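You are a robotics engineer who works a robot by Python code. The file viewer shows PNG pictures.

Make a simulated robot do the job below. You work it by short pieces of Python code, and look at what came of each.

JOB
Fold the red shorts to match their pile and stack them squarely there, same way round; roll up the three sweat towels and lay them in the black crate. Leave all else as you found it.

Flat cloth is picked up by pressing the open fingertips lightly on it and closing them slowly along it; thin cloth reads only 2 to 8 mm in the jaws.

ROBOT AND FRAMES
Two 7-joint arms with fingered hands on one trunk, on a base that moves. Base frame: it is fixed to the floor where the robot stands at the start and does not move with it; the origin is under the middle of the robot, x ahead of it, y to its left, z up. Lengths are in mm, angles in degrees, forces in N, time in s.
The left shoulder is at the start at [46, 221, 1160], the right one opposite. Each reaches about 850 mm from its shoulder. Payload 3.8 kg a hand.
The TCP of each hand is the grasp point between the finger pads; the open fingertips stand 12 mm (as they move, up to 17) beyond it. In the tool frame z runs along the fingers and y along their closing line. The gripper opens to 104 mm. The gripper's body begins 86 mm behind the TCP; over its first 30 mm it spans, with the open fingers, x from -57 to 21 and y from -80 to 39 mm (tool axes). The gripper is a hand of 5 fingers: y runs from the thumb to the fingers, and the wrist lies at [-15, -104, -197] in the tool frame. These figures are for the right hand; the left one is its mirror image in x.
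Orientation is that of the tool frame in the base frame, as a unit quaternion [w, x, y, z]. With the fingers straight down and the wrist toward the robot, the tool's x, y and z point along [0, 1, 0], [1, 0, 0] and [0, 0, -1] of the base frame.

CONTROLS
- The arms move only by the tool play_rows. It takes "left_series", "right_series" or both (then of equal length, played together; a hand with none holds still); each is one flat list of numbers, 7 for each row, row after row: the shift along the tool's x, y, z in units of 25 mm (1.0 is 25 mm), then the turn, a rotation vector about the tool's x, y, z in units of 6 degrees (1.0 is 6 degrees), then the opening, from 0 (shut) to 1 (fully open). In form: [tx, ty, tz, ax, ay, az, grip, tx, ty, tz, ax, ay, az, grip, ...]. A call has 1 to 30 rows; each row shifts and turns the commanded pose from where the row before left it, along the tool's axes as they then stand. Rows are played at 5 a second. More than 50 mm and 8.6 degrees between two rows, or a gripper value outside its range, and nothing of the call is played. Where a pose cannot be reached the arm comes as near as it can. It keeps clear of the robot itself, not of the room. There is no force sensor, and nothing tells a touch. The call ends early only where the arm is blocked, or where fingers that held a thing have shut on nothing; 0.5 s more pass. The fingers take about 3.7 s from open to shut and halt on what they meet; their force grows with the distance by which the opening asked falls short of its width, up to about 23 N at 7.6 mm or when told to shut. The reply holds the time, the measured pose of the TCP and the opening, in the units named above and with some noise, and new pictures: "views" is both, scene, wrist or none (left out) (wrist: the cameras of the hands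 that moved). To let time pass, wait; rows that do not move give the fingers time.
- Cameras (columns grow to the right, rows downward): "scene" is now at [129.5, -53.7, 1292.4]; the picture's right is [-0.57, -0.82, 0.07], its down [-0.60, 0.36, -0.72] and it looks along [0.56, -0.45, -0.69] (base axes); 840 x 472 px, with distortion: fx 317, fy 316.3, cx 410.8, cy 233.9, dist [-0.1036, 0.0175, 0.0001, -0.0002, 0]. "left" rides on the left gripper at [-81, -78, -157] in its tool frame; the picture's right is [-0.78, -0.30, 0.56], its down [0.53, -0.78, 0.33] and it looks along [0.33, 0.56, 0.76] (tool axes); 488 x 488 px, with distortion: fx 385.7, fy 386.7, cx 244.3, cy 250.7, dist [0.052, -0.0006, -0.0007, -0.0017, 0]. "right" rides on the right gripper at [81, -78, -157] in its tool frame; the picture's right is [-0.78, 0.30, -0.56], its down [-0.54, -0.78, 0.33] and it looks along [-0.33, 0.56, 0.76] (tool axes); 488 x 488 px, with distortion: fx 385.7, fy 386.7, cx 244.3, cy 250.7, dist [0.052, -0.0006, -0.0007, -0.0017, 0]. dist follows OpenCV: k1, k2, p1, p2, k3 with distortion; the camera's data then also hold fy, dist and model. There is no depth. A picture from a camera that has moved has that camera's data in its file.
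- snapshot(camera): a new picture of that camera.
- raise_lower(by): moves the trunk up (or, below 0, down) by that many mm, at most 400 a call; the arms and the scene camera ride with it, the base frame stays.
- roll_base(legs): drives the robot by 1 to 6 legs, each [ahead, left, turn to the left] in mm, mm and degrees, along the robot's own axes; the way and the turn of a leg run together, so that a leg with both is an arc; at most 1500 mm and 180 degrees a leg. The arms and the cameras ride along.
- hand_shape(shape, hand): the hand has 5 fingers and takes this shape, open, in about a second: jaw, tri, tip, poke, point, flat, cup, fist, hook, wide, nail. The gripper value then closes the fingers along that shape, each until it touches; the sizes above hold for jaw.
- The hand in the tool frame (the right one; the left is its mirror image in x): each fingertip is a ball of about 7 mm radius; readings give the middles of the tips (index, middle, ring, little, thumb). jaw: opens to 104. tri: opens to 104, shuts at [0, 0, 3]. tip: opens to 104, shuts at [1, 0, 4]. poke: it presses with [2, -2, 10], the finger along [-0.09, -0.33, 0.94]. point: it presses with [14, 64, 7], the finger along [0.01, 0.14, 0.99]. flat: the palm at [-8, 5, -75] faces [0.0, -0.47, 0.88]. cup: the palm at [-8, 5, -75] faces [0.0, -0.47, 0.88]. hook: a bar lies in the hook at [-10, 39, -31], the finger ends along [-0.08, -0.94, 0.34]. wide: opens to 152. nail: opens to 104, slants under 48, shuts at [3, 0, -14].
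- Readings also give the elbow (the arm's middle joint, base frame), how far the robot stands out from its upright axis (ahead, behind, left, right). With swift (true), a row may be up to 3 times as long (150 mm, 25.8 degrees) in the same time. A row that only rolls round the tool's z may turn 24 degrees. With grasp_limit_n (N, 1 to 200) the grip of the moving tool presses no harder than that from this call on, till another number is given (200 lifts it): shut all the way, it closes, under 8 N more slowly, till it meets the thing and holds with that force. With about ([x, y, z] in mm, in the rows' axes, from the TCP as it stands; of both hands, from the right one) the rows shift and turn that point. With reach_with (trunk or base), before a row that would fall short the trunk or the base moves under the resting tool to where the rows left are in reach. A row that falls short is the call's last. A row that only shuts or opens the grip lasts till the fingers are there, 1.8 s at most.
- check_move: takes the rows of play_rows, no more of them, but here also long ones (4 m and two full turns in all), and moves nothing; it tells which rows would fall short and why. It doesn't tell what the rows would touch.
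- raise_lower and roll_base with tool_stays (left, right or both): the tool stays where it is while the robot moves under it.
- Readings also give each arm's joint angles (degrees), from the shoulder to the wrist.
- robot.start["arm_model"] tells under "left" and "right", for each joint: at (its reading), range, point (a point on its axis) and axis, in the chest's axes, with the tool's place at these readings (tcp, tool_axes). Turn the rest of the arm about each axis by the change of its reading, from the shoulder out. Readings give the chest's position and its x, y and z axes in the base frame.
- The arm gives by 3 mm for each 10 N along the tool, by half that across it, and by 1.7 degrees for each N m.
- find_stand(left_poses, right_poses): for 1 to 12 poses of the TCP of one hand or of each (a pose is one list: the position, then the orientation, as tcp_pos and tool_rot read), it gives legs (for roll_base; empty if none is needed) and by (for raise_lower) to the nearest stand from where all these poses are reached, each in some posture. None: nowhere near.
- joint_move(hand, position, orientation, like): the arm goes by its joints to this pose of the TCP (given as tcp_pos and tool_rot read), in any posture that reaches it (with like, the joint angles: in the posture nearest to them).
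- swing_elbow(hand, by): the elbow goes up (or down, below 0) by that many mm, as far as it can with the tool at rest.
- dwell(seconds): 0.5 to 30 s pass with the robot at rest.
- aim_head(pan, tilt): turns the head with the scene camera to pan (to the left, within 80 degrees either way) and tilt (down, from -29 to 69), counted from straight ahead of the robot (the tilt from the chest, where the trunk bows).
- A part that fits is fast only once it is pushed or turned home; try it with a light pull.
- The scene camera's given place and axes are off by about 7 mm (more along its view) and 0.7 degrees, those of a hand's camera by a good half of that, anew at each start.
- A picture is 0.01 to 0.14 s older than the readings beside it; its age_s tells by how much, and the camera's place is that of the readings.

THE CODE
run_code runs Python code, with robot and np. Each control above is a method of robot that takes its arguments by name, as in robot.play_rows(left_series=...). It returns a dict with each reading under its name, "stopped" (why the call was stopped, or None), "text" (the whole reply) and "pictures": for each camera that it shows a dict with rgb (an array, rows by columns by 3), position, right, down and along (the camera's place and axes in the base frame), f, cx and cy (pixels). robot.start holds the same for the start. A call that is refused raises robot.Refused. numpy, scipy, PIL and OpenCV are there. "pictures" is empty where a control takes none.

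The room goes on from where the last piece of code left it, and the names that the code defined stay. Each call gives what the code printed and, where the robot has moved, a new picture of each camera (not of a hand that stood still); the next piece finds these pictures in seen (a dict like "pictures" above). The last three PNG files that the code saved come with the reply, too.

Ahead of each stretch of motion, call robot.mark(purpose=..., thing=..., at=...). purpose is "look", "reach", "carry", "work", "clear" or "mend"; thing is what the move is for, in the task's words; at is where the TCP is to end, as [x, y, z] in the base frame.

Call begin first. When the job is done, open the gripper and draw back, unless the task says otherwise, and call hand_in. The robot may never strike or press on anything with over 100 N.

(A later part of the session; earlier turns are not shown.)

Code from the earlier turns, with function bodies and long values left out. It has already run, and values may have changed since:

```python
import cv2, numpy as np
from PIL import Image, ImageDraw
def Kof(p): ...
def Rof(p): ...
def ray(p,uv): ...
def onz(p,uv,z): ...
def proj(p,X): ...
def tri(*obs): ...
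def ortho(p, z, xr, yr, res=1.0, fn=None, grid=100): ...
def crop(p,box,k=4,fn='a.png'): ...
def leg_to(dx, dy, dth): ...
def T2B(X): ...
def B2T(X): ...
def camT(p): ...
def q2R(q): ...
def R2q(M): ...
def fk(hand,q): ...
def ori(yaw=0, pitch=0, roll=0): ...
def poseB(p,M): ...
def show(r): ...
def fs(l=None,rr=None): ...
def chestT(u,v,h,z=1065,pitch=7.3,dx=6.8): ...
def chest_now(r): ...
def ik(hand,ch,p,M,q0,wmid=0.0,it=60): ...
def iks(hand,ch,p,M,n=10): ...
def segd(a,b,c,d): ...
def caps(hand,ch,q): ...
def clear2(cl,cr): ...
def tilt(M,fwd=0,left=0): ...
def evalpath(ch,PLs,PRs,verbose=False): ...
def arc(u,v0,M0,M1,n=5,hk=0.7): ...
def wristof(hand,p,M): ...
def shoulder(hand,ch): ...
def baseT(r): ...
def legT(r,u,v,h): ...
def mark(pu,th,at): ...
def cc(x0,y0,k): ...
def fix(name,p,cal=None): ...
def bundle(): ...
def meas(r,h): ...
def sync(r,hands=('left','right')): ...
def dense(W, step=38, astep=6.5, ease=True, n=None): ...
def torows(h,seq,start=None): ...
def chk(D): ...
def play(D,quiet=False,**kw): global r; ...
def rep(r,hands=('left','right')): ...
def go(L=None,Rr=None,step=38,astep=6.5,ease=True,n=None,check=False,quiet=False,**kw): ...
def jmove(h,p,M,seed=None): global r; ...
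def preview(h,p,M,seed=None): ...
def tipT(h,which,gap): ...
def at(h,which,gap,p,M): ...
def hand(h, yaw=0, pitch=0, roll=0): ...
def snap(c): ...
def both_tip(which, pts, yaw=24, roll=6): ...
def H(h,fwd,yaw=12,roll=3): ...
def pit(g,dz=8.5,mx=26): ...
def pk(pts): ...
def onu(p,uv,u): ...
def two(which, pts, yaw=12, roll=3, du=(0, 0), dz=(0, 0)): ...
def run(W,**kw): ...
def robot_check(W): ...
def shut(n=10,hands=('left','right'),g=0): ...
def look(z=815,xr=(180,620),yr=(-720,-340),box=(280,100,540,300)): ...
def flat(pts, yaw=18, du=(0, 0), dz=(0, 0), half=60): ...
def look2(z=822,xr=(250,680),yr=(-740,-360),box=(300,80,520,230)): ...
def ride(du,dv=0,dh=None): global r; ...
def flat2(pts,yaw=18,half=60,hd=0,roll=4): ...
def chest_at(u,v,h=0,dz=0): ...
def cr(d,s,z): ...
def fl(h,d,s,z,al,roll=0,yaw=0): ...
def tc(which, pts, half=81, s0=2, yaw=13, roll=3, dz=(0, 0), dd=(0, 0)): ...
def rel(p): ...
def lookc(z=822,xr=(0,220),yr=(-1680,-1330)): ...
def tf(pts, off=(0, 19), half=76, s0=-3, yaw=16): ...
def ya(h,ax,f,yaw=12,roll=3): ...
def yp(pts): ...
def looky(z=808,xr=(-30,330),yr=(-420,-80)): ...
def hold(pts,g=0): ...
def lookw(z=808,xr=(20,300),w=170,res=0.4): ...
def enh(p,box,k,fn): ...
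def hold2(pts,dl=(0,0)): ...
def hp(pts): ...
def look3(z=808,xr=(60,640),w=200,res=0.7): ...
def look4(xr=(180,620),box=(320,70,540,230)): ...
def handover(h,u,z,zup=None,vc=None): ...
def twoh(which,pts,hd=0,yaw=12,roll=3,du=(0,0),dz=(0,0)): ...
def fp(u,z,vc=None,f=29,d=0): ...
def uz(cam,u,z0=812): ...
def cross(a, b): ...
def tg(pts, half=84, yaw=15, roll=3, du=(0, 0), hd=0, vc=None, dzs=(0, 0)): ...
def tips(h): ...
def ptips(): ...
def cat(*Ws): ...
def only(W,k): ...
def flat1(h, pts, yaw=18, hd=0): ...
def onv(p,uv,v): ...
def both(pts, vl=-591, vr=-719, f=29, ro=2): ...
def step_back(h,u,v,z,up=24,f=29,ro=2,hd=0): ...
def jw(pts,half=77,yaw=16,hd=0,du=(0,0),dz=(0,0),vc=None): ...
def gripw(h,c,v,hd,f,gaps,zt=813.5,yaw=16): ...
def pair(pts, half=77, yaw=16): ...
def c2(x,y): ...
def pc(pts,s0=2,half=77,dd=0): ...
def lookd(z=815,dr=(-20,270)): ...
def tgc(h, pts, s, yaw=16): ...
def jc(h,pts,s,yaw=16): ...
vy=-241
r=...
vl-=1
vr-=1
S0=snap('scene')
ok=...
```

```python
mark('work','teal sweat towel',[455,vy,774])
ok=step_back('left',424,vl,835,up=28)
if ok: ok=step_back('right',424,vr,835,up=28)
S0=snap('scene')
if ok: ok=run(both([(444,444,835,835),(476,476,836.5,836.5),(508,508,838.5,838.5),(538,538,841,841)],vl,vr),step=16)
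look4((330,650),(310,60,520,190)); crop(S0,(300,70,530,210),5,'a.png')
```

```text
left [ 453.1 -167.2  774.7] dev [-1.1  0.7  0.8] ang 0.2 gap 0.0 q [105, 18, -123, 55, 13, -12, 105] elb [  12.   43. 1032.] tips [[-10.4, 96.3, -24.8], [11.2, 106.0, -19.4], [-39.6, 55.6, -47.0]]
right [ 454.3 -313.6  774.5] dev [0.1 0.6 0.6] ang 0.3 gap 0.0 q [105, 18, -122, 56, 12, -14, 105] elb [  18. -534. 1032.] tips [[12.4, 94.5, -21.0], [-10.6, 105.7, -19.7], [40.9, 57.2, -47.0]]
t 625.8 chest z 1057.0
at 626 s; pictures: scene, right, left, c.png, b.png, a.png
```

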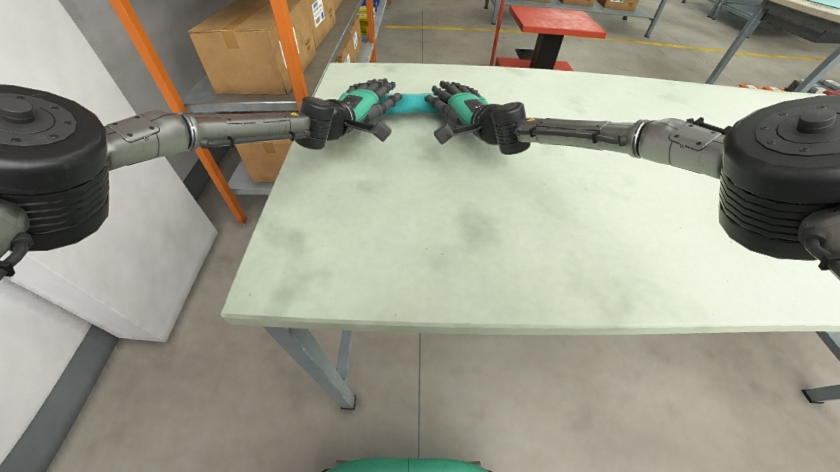

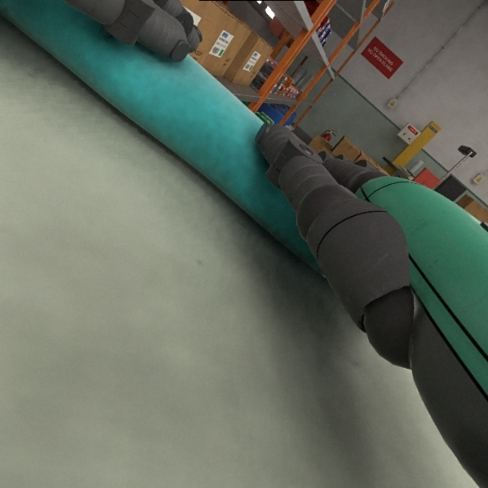

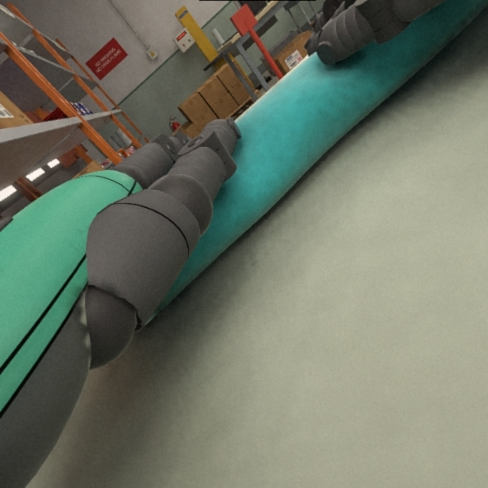

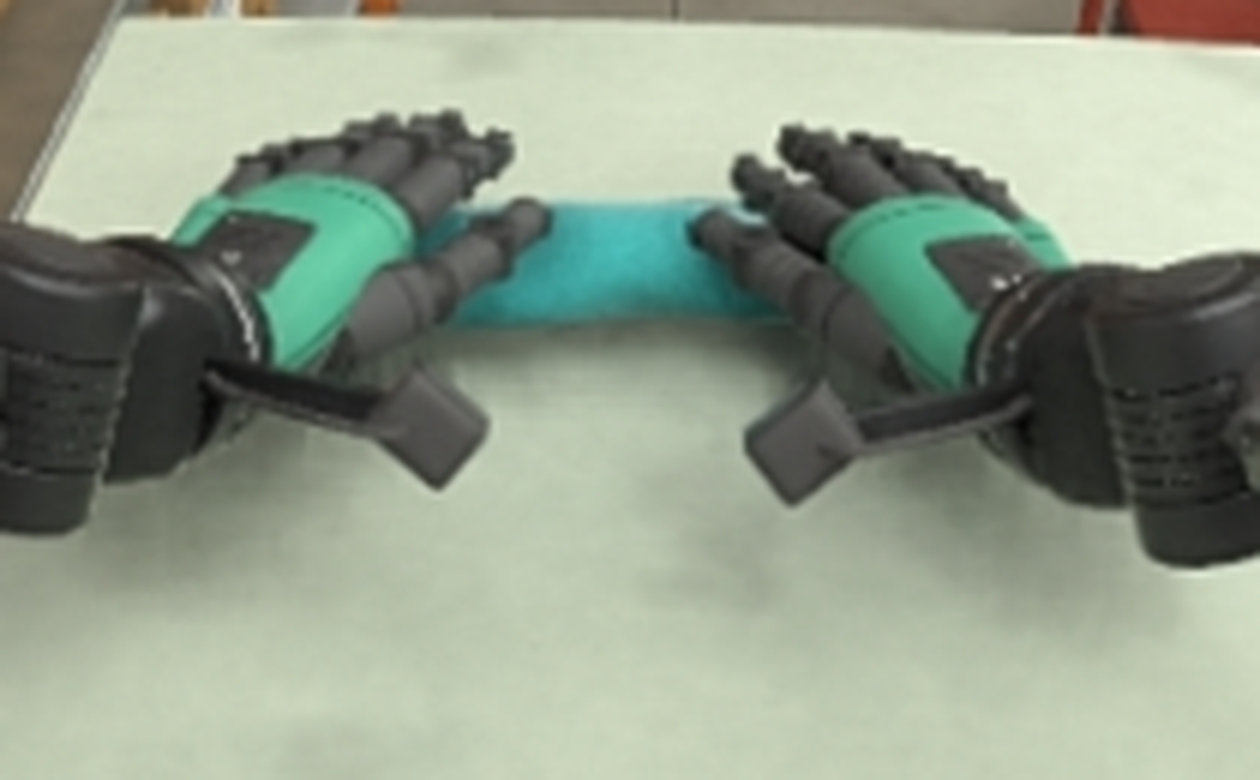

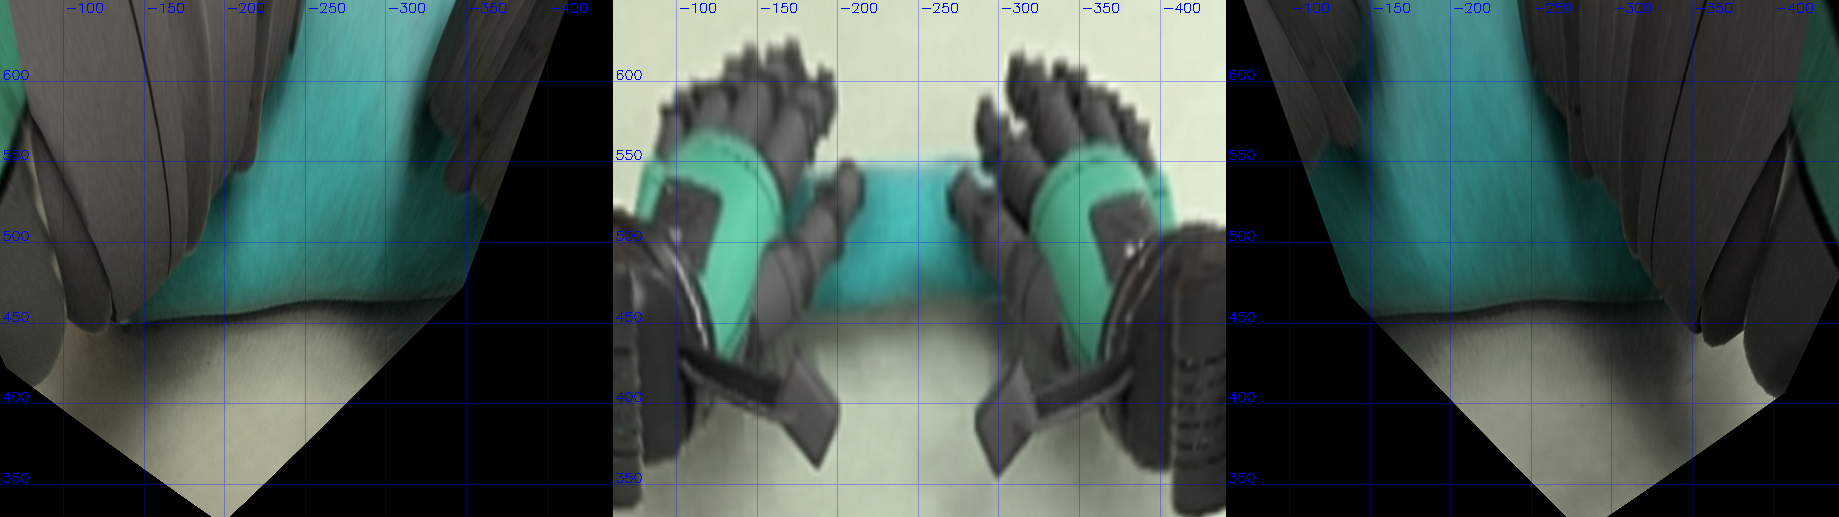

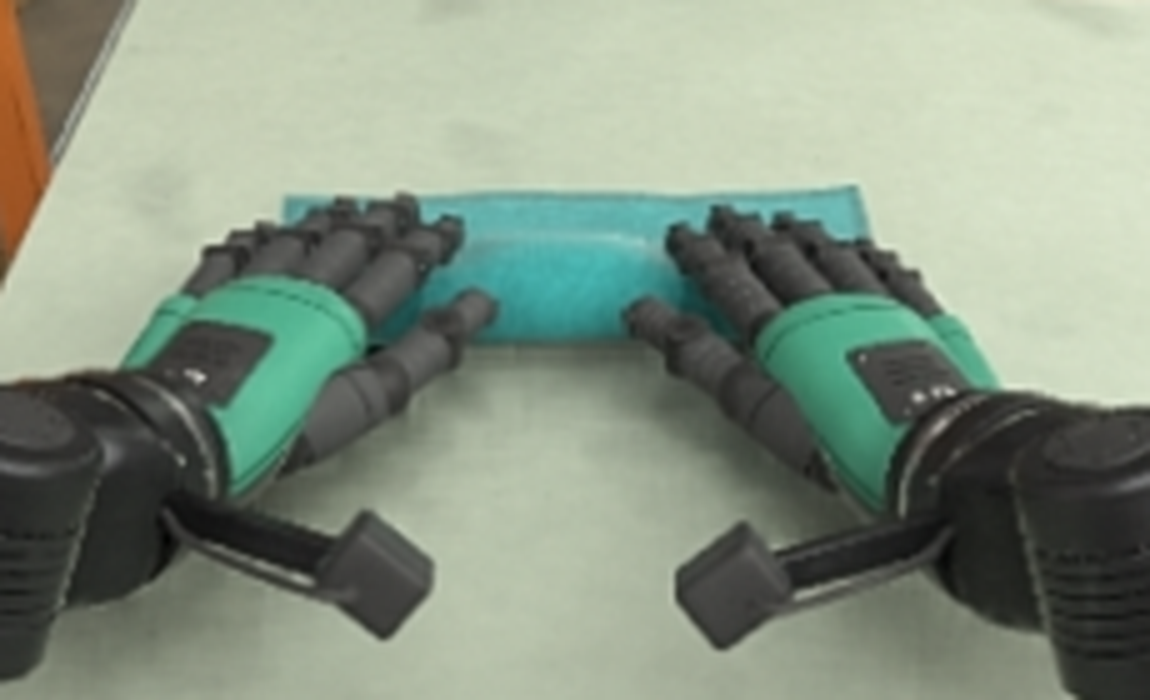

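```python
S_=snap('scene'); Lp=snap('left'); Rp=snap('right')
def sil(name,p,v,ur=(400,900),z0=812):
    # rays that bound the teal silhouette in the vertical plane v: for a grid of (u,z) tell teal or not
    q=fix(name,p); us=np.arange(ur[0],ur[1],0.5); zs=np.arange(800,880,0.5)
    U,Z=np.meshgrid(us,zs[::-1]); uv=proj(q,np.c_[U.ravel(),np.full(U.size,v),Z.ravel()]).astype(np.float32)
    return cv2.remap(p['rgb'],uv[:,0].reshape(U.shape),uv[:,1].reshape(U.shape),cv2.INTER_CUBIC)
def sect(v,ur,fn='b.png'):
    ims=[]
    for n,p in (('scene',snap('scene')),('left',snap('left')),('right',snap('right'))):
        im=cv2.resize(np.ascontiguousarray(sil(n,p,v,ur)),None,fx=3,fy=3)
        for u in range(ur[0],ur[1],20): cv2.line(im,((u-ur[0])*6,0),((u-ur[0])*6,im.shape[0]),(0,0,255),1); cv2.putText(im,str(u),((u-ur[0])*6+2,12),0,0.45,(255,0,0),1)
        for z in range(805,880,10): cv2.line(im,(0,(880-z)*6),(im.shape[1],(880-z)*6),(0,0,255),1); cv2.putText(im,str(z),(2,(880-z)*6-2),0,0.45,(255,0,0),1)
        ims.append(im)
    Image.fromarray(np.vstack(ims)).save(fn)
sect(-243,(420,600))
print(fix('scene',S_)['position'],fix('left',Lp)['position'])
```

```text
[-145.9 -248.3 1170.3] [ 294.4 -196.5  877.2]
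at 626 s; pictures: b.png
```

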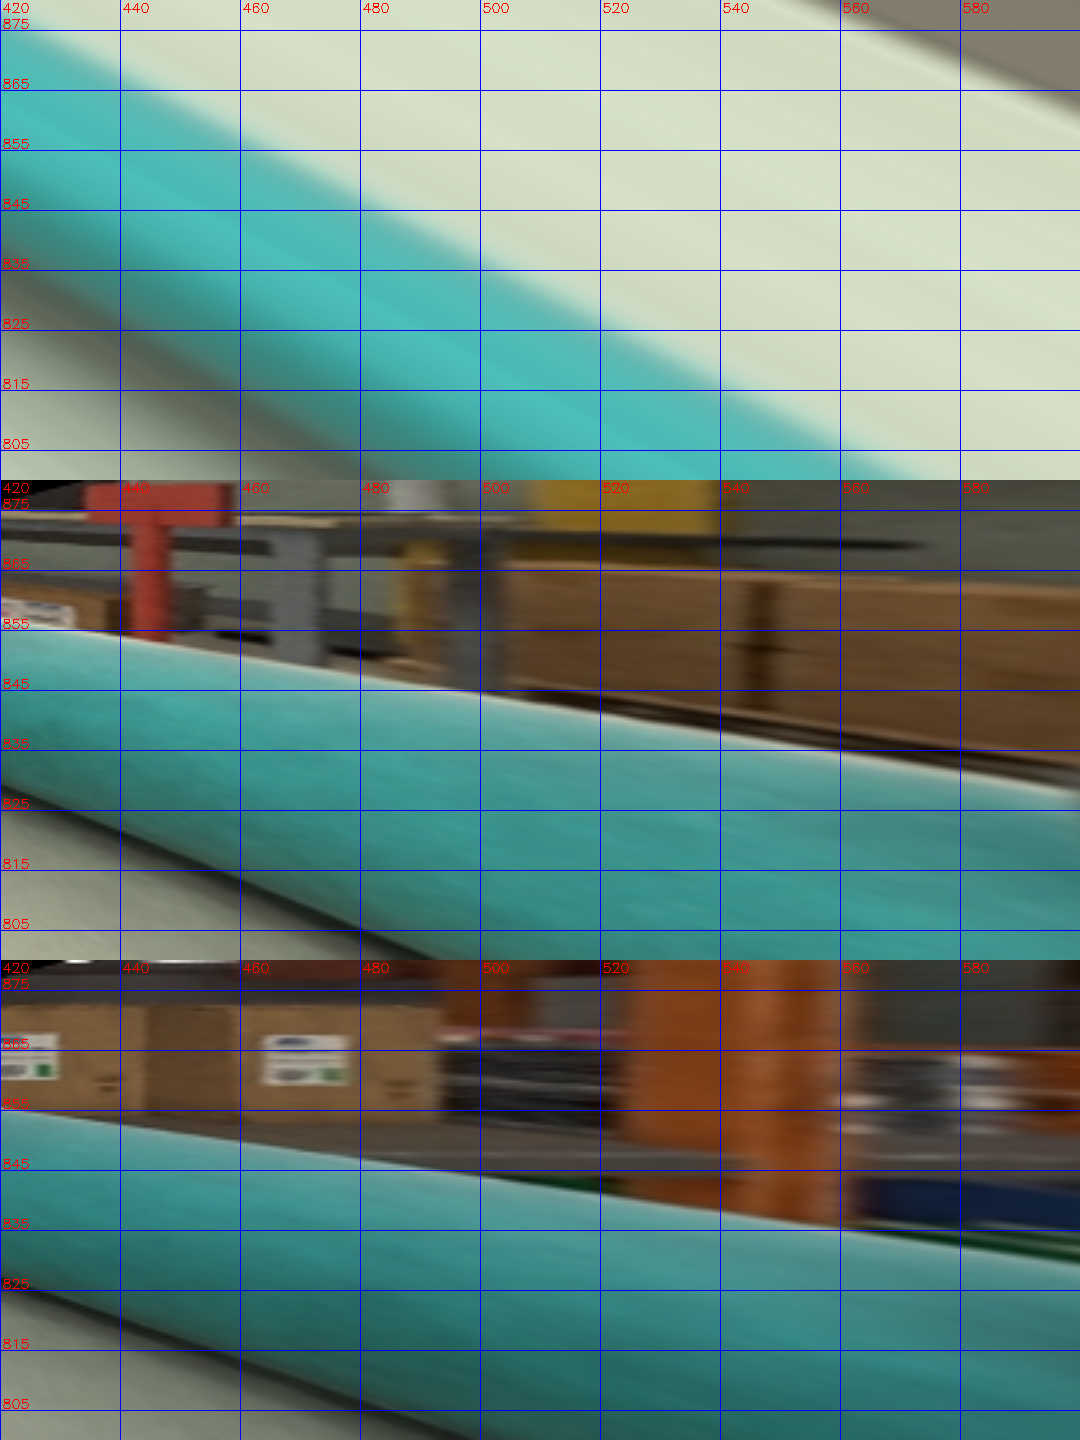

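```python
mark('work','teal sweat towel',[512,vy,779])
ok=run(both([(545,545,844,844),(552,552,846,846)],vl,vr),step=12,quiet=True)
if ok: ride(46)
rep(r,['left','right'])
look4((380,700),(310,60,520,190)); sect(-243,(460,640),'a.png')
```

```text
base [-308.1 -253.3    0.9] None
left [ 512.2 -167.5  779.9] dev [0. 0. 0.] ang 0.0 gap 0.0 q [106, 14, -125, 48, 16, -8, 105] elb [  61.   25. 1031.] tips [[-10.4, 96.3, -24.8], [11.2, 106.0, -19.4], [-39.6, 55.6, -47.0]]
right [ 513.  -314.4  780.5] dev [0. 0. 0.] ang 0.0 gap 0.0 q [106, 15, -125, 50, 16, -10, 105] elb [  67. -519. 1032.] tips [[12.4, 94.5, -21.0], [-10.6, 105.7, -19.7], [40.9, 57.2, -47.0]]
t 629.2 chest z 1057.2
at 629 s; pictures: scene, right, left, c.png, b.png, a.png
```

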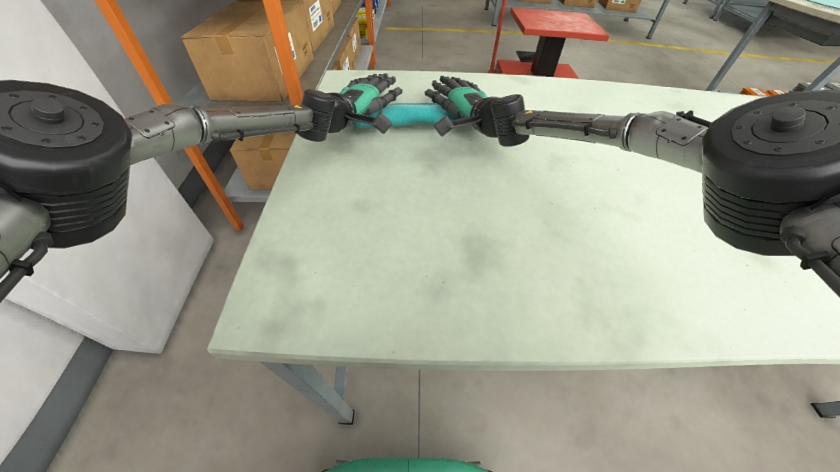

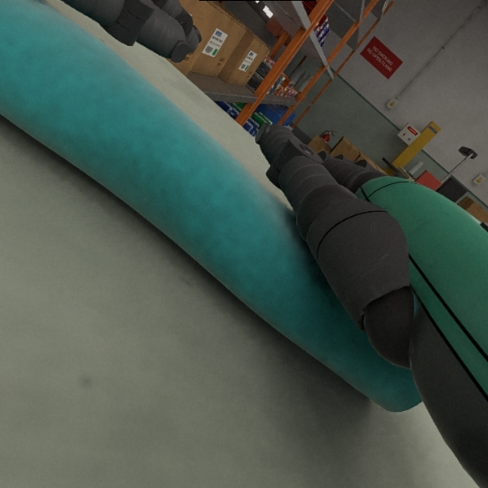

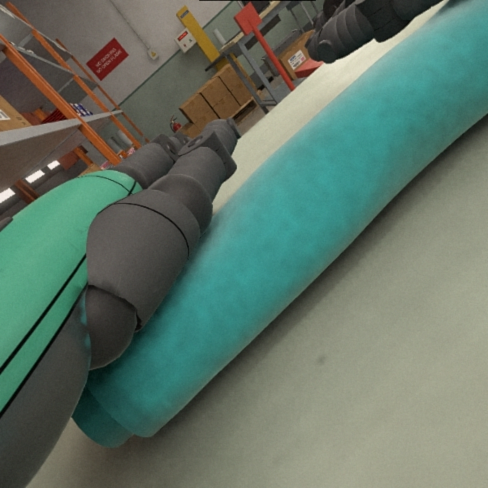

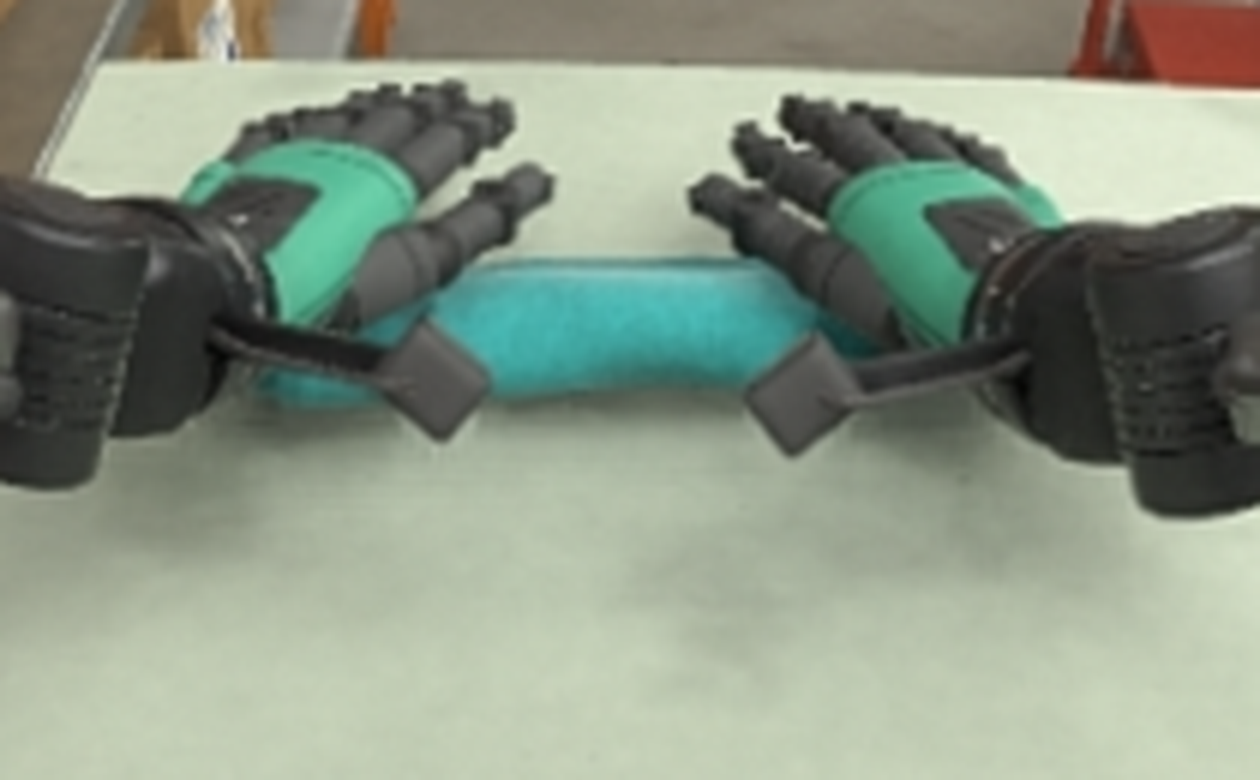

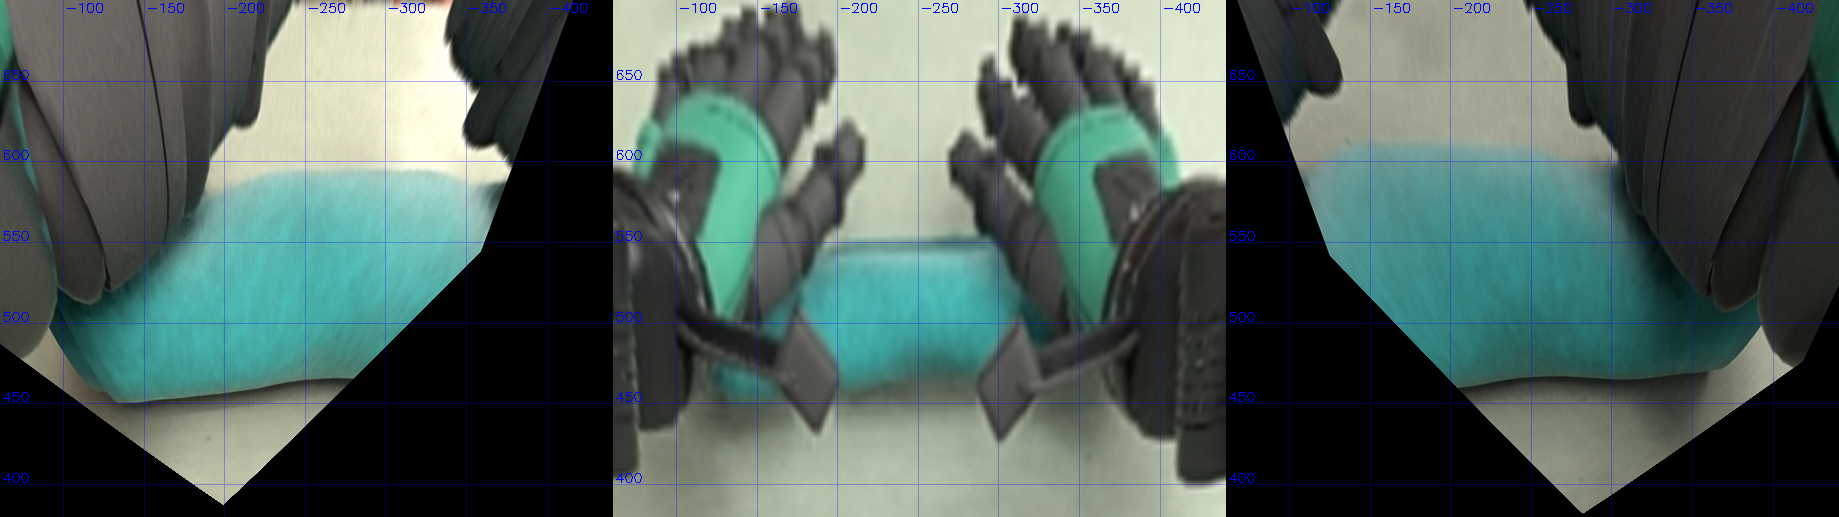

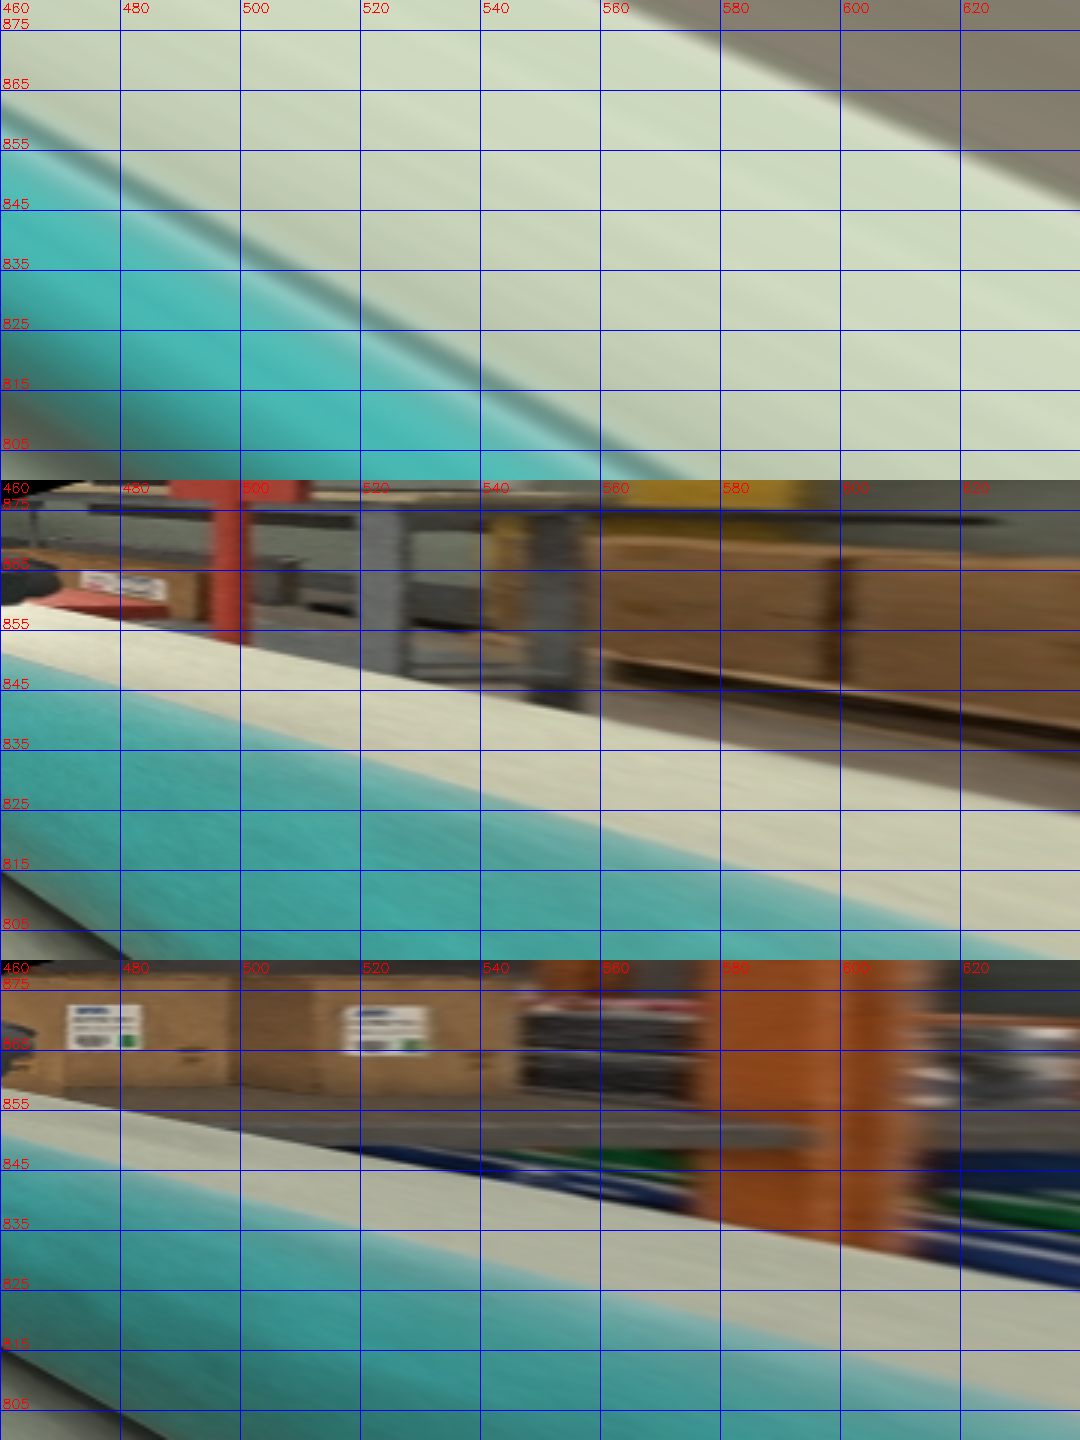

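```python
mark('work','teal sweat towel',[470,vy,776])
vl=-187; vr=-299
ok=step_back('left',495,vl,841,up=16,ro=9)
if ok: ok=step_back('right',504,vr,841,up=16,ro=9)
S0=snap('scene')
if ok: ok=run(both([(512,520,841,841),(535,541,841,841),(556,560,841,841)],vl,vr,ro=9),step=16)
look4((380,700),(310,60,520,190)); sect(-243,(460,640),'a.png')
```

```text
left [ 470.7 -181.9  775.9] dev [ 1.  -0.4 -0.1] ang 0.1 gap 0.0 q [104, 24, -116, 65, 10, -15, 106] elb [  48.   71. 1026.] tips [[-10.4, 96.3, -24.8], [11.2, 106.0, -19.4], [-39.6, 55.6, -47.0]]
right [ 474.3 -304.3  774.8] dev [ 0.6  0.2 -1.2] ang 0.2 gap 0.0 q [103, 24, -116, 65, 10, -16, 107] elb [  56. -563. 1024.] tips [[11.4, 93.9, -21.0], [-10.6, 105.7, -19.7], [40.9, 57.2, -47.0]]
t 635.1 chest z 1057.1
at 635 s; pictures: scene, right, left, c.png, b.png, a.png
```

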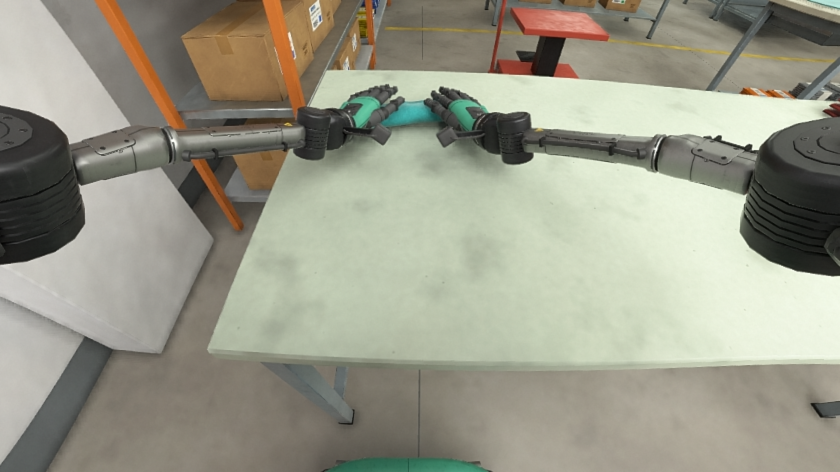

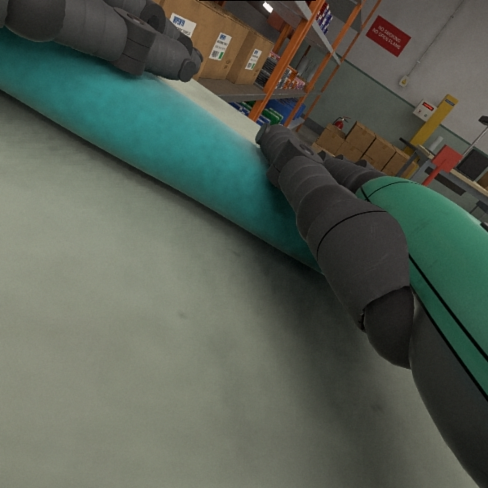

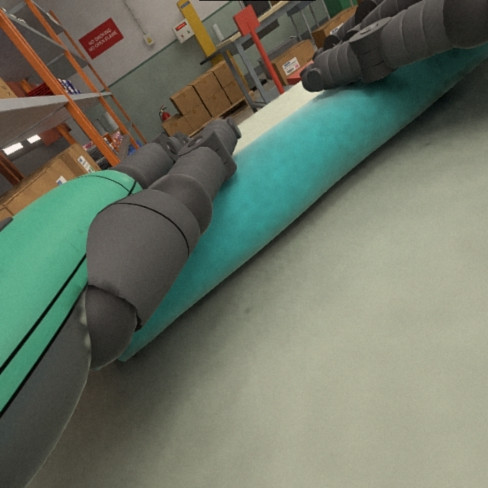

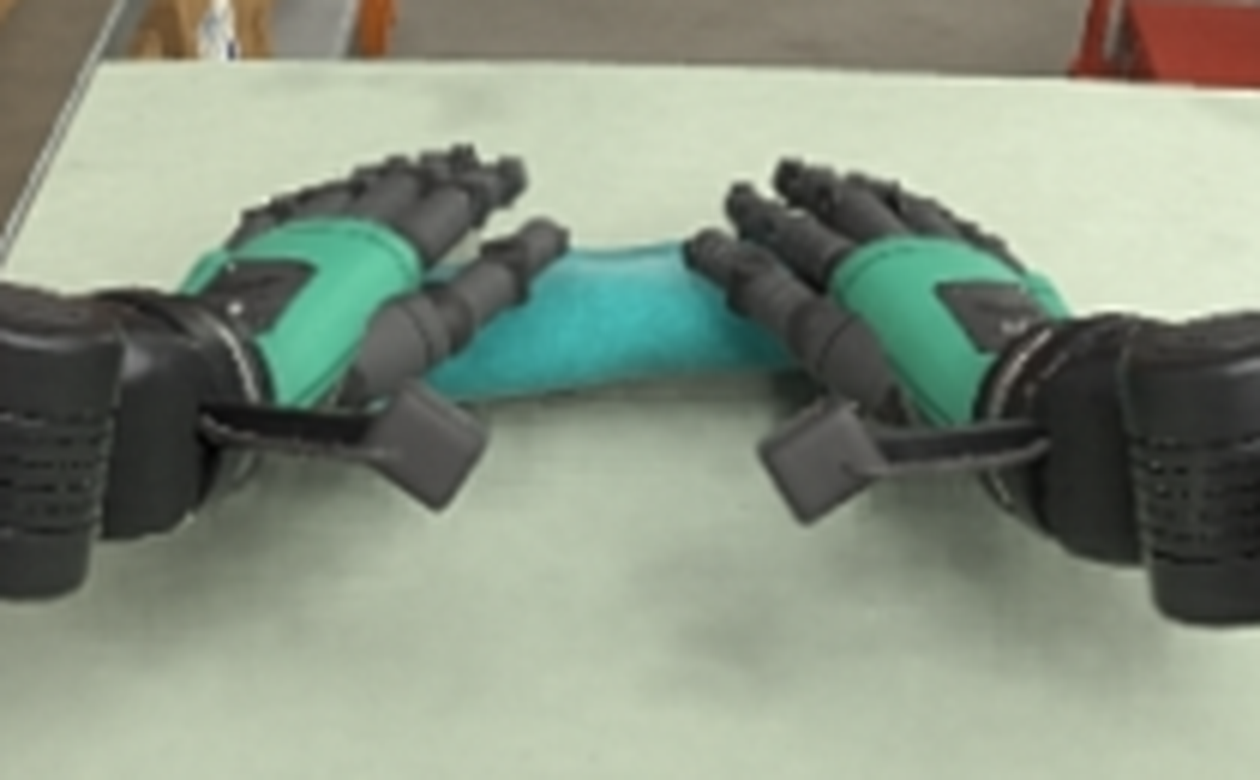

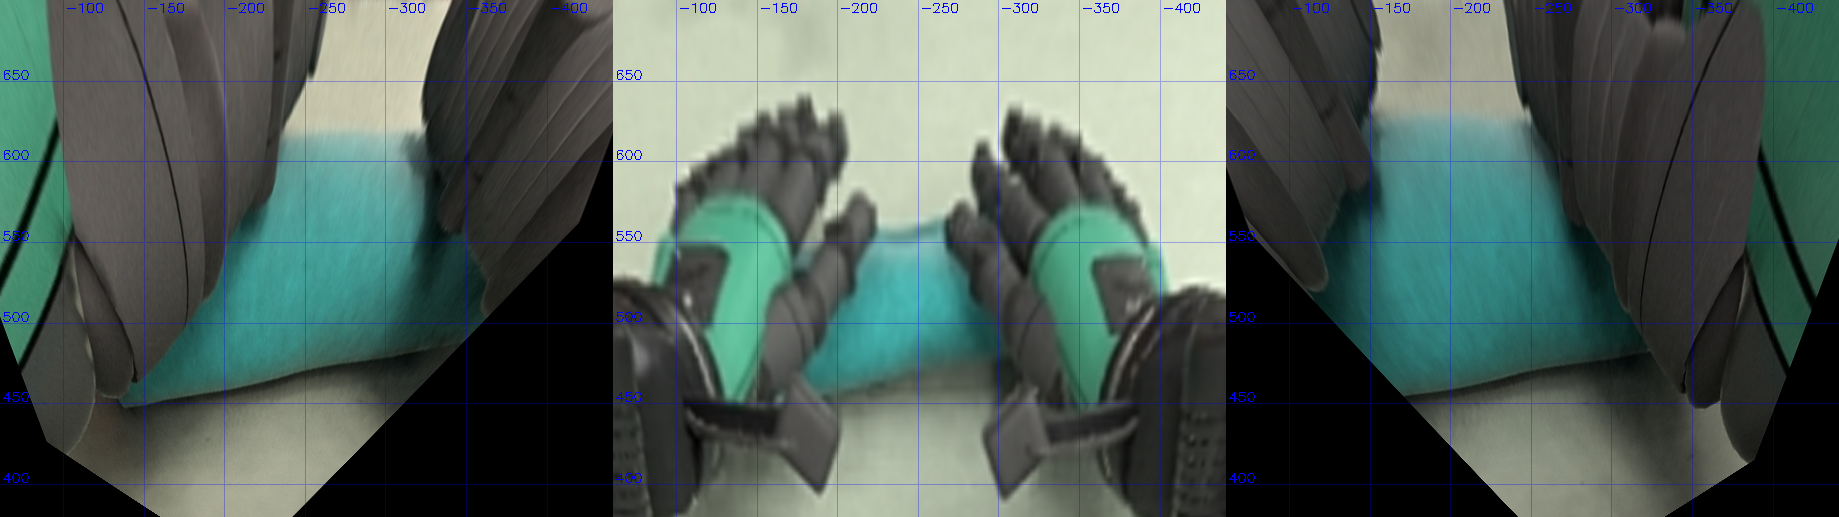

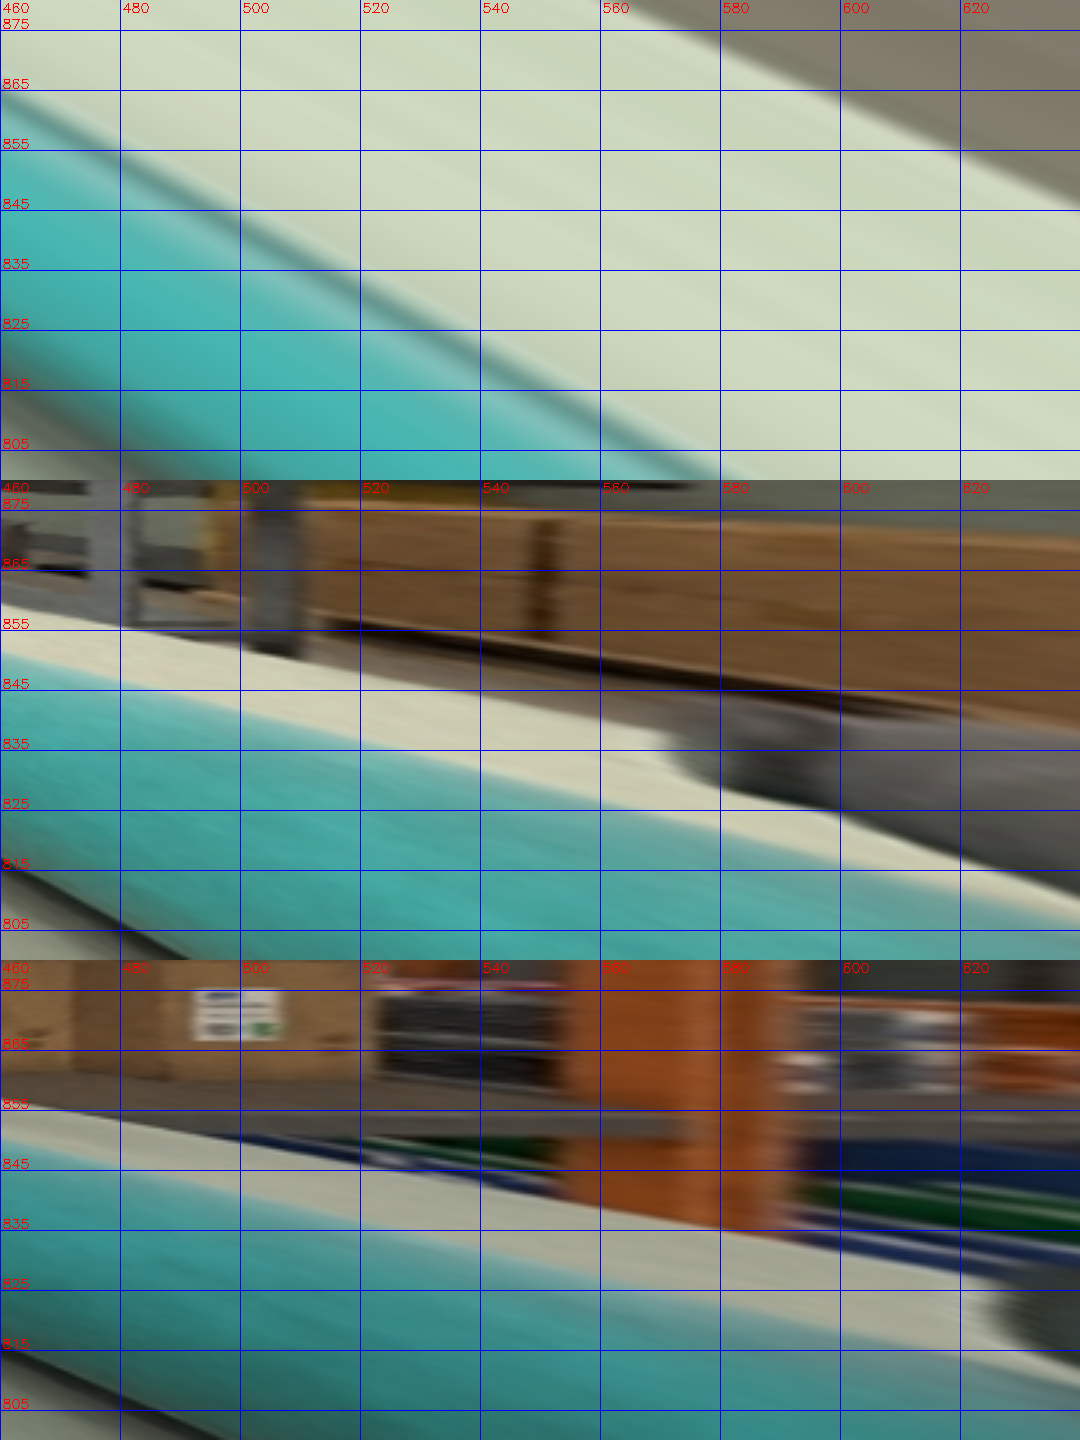

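```python
mark('work','teal sweat towel',[470,-180,769])
vl=-182
ok=step_back('left',490,vl,833,up=14,ro=6)
S0=snap('scene')
if ok: ok=run(flat1('left',[(508,vl,833,29,6),(530,vl,834,29,6),(552,vl,836,29,7)]),step=16)
look4((380,700),(310,60,520,190)); sect(-243,(460,640),'a.png')
```

```text
left [ 466.7 -175.   770.7] dev [ 0.2 -0.6  0.4] ang 0.1 gap 0.0 q [104, 25, -117, 66, 7, -16, 108] elb [  46.   75. 1027.] tips [[-11.7, 97.0, -25.2], [11.2, 106.0, -19.4], [-39.6, 55.6, -47.0]]
t 638.5 chest z 1057.8
at 639 s; pictures: scene, left, c.png, b.png, a.png
```

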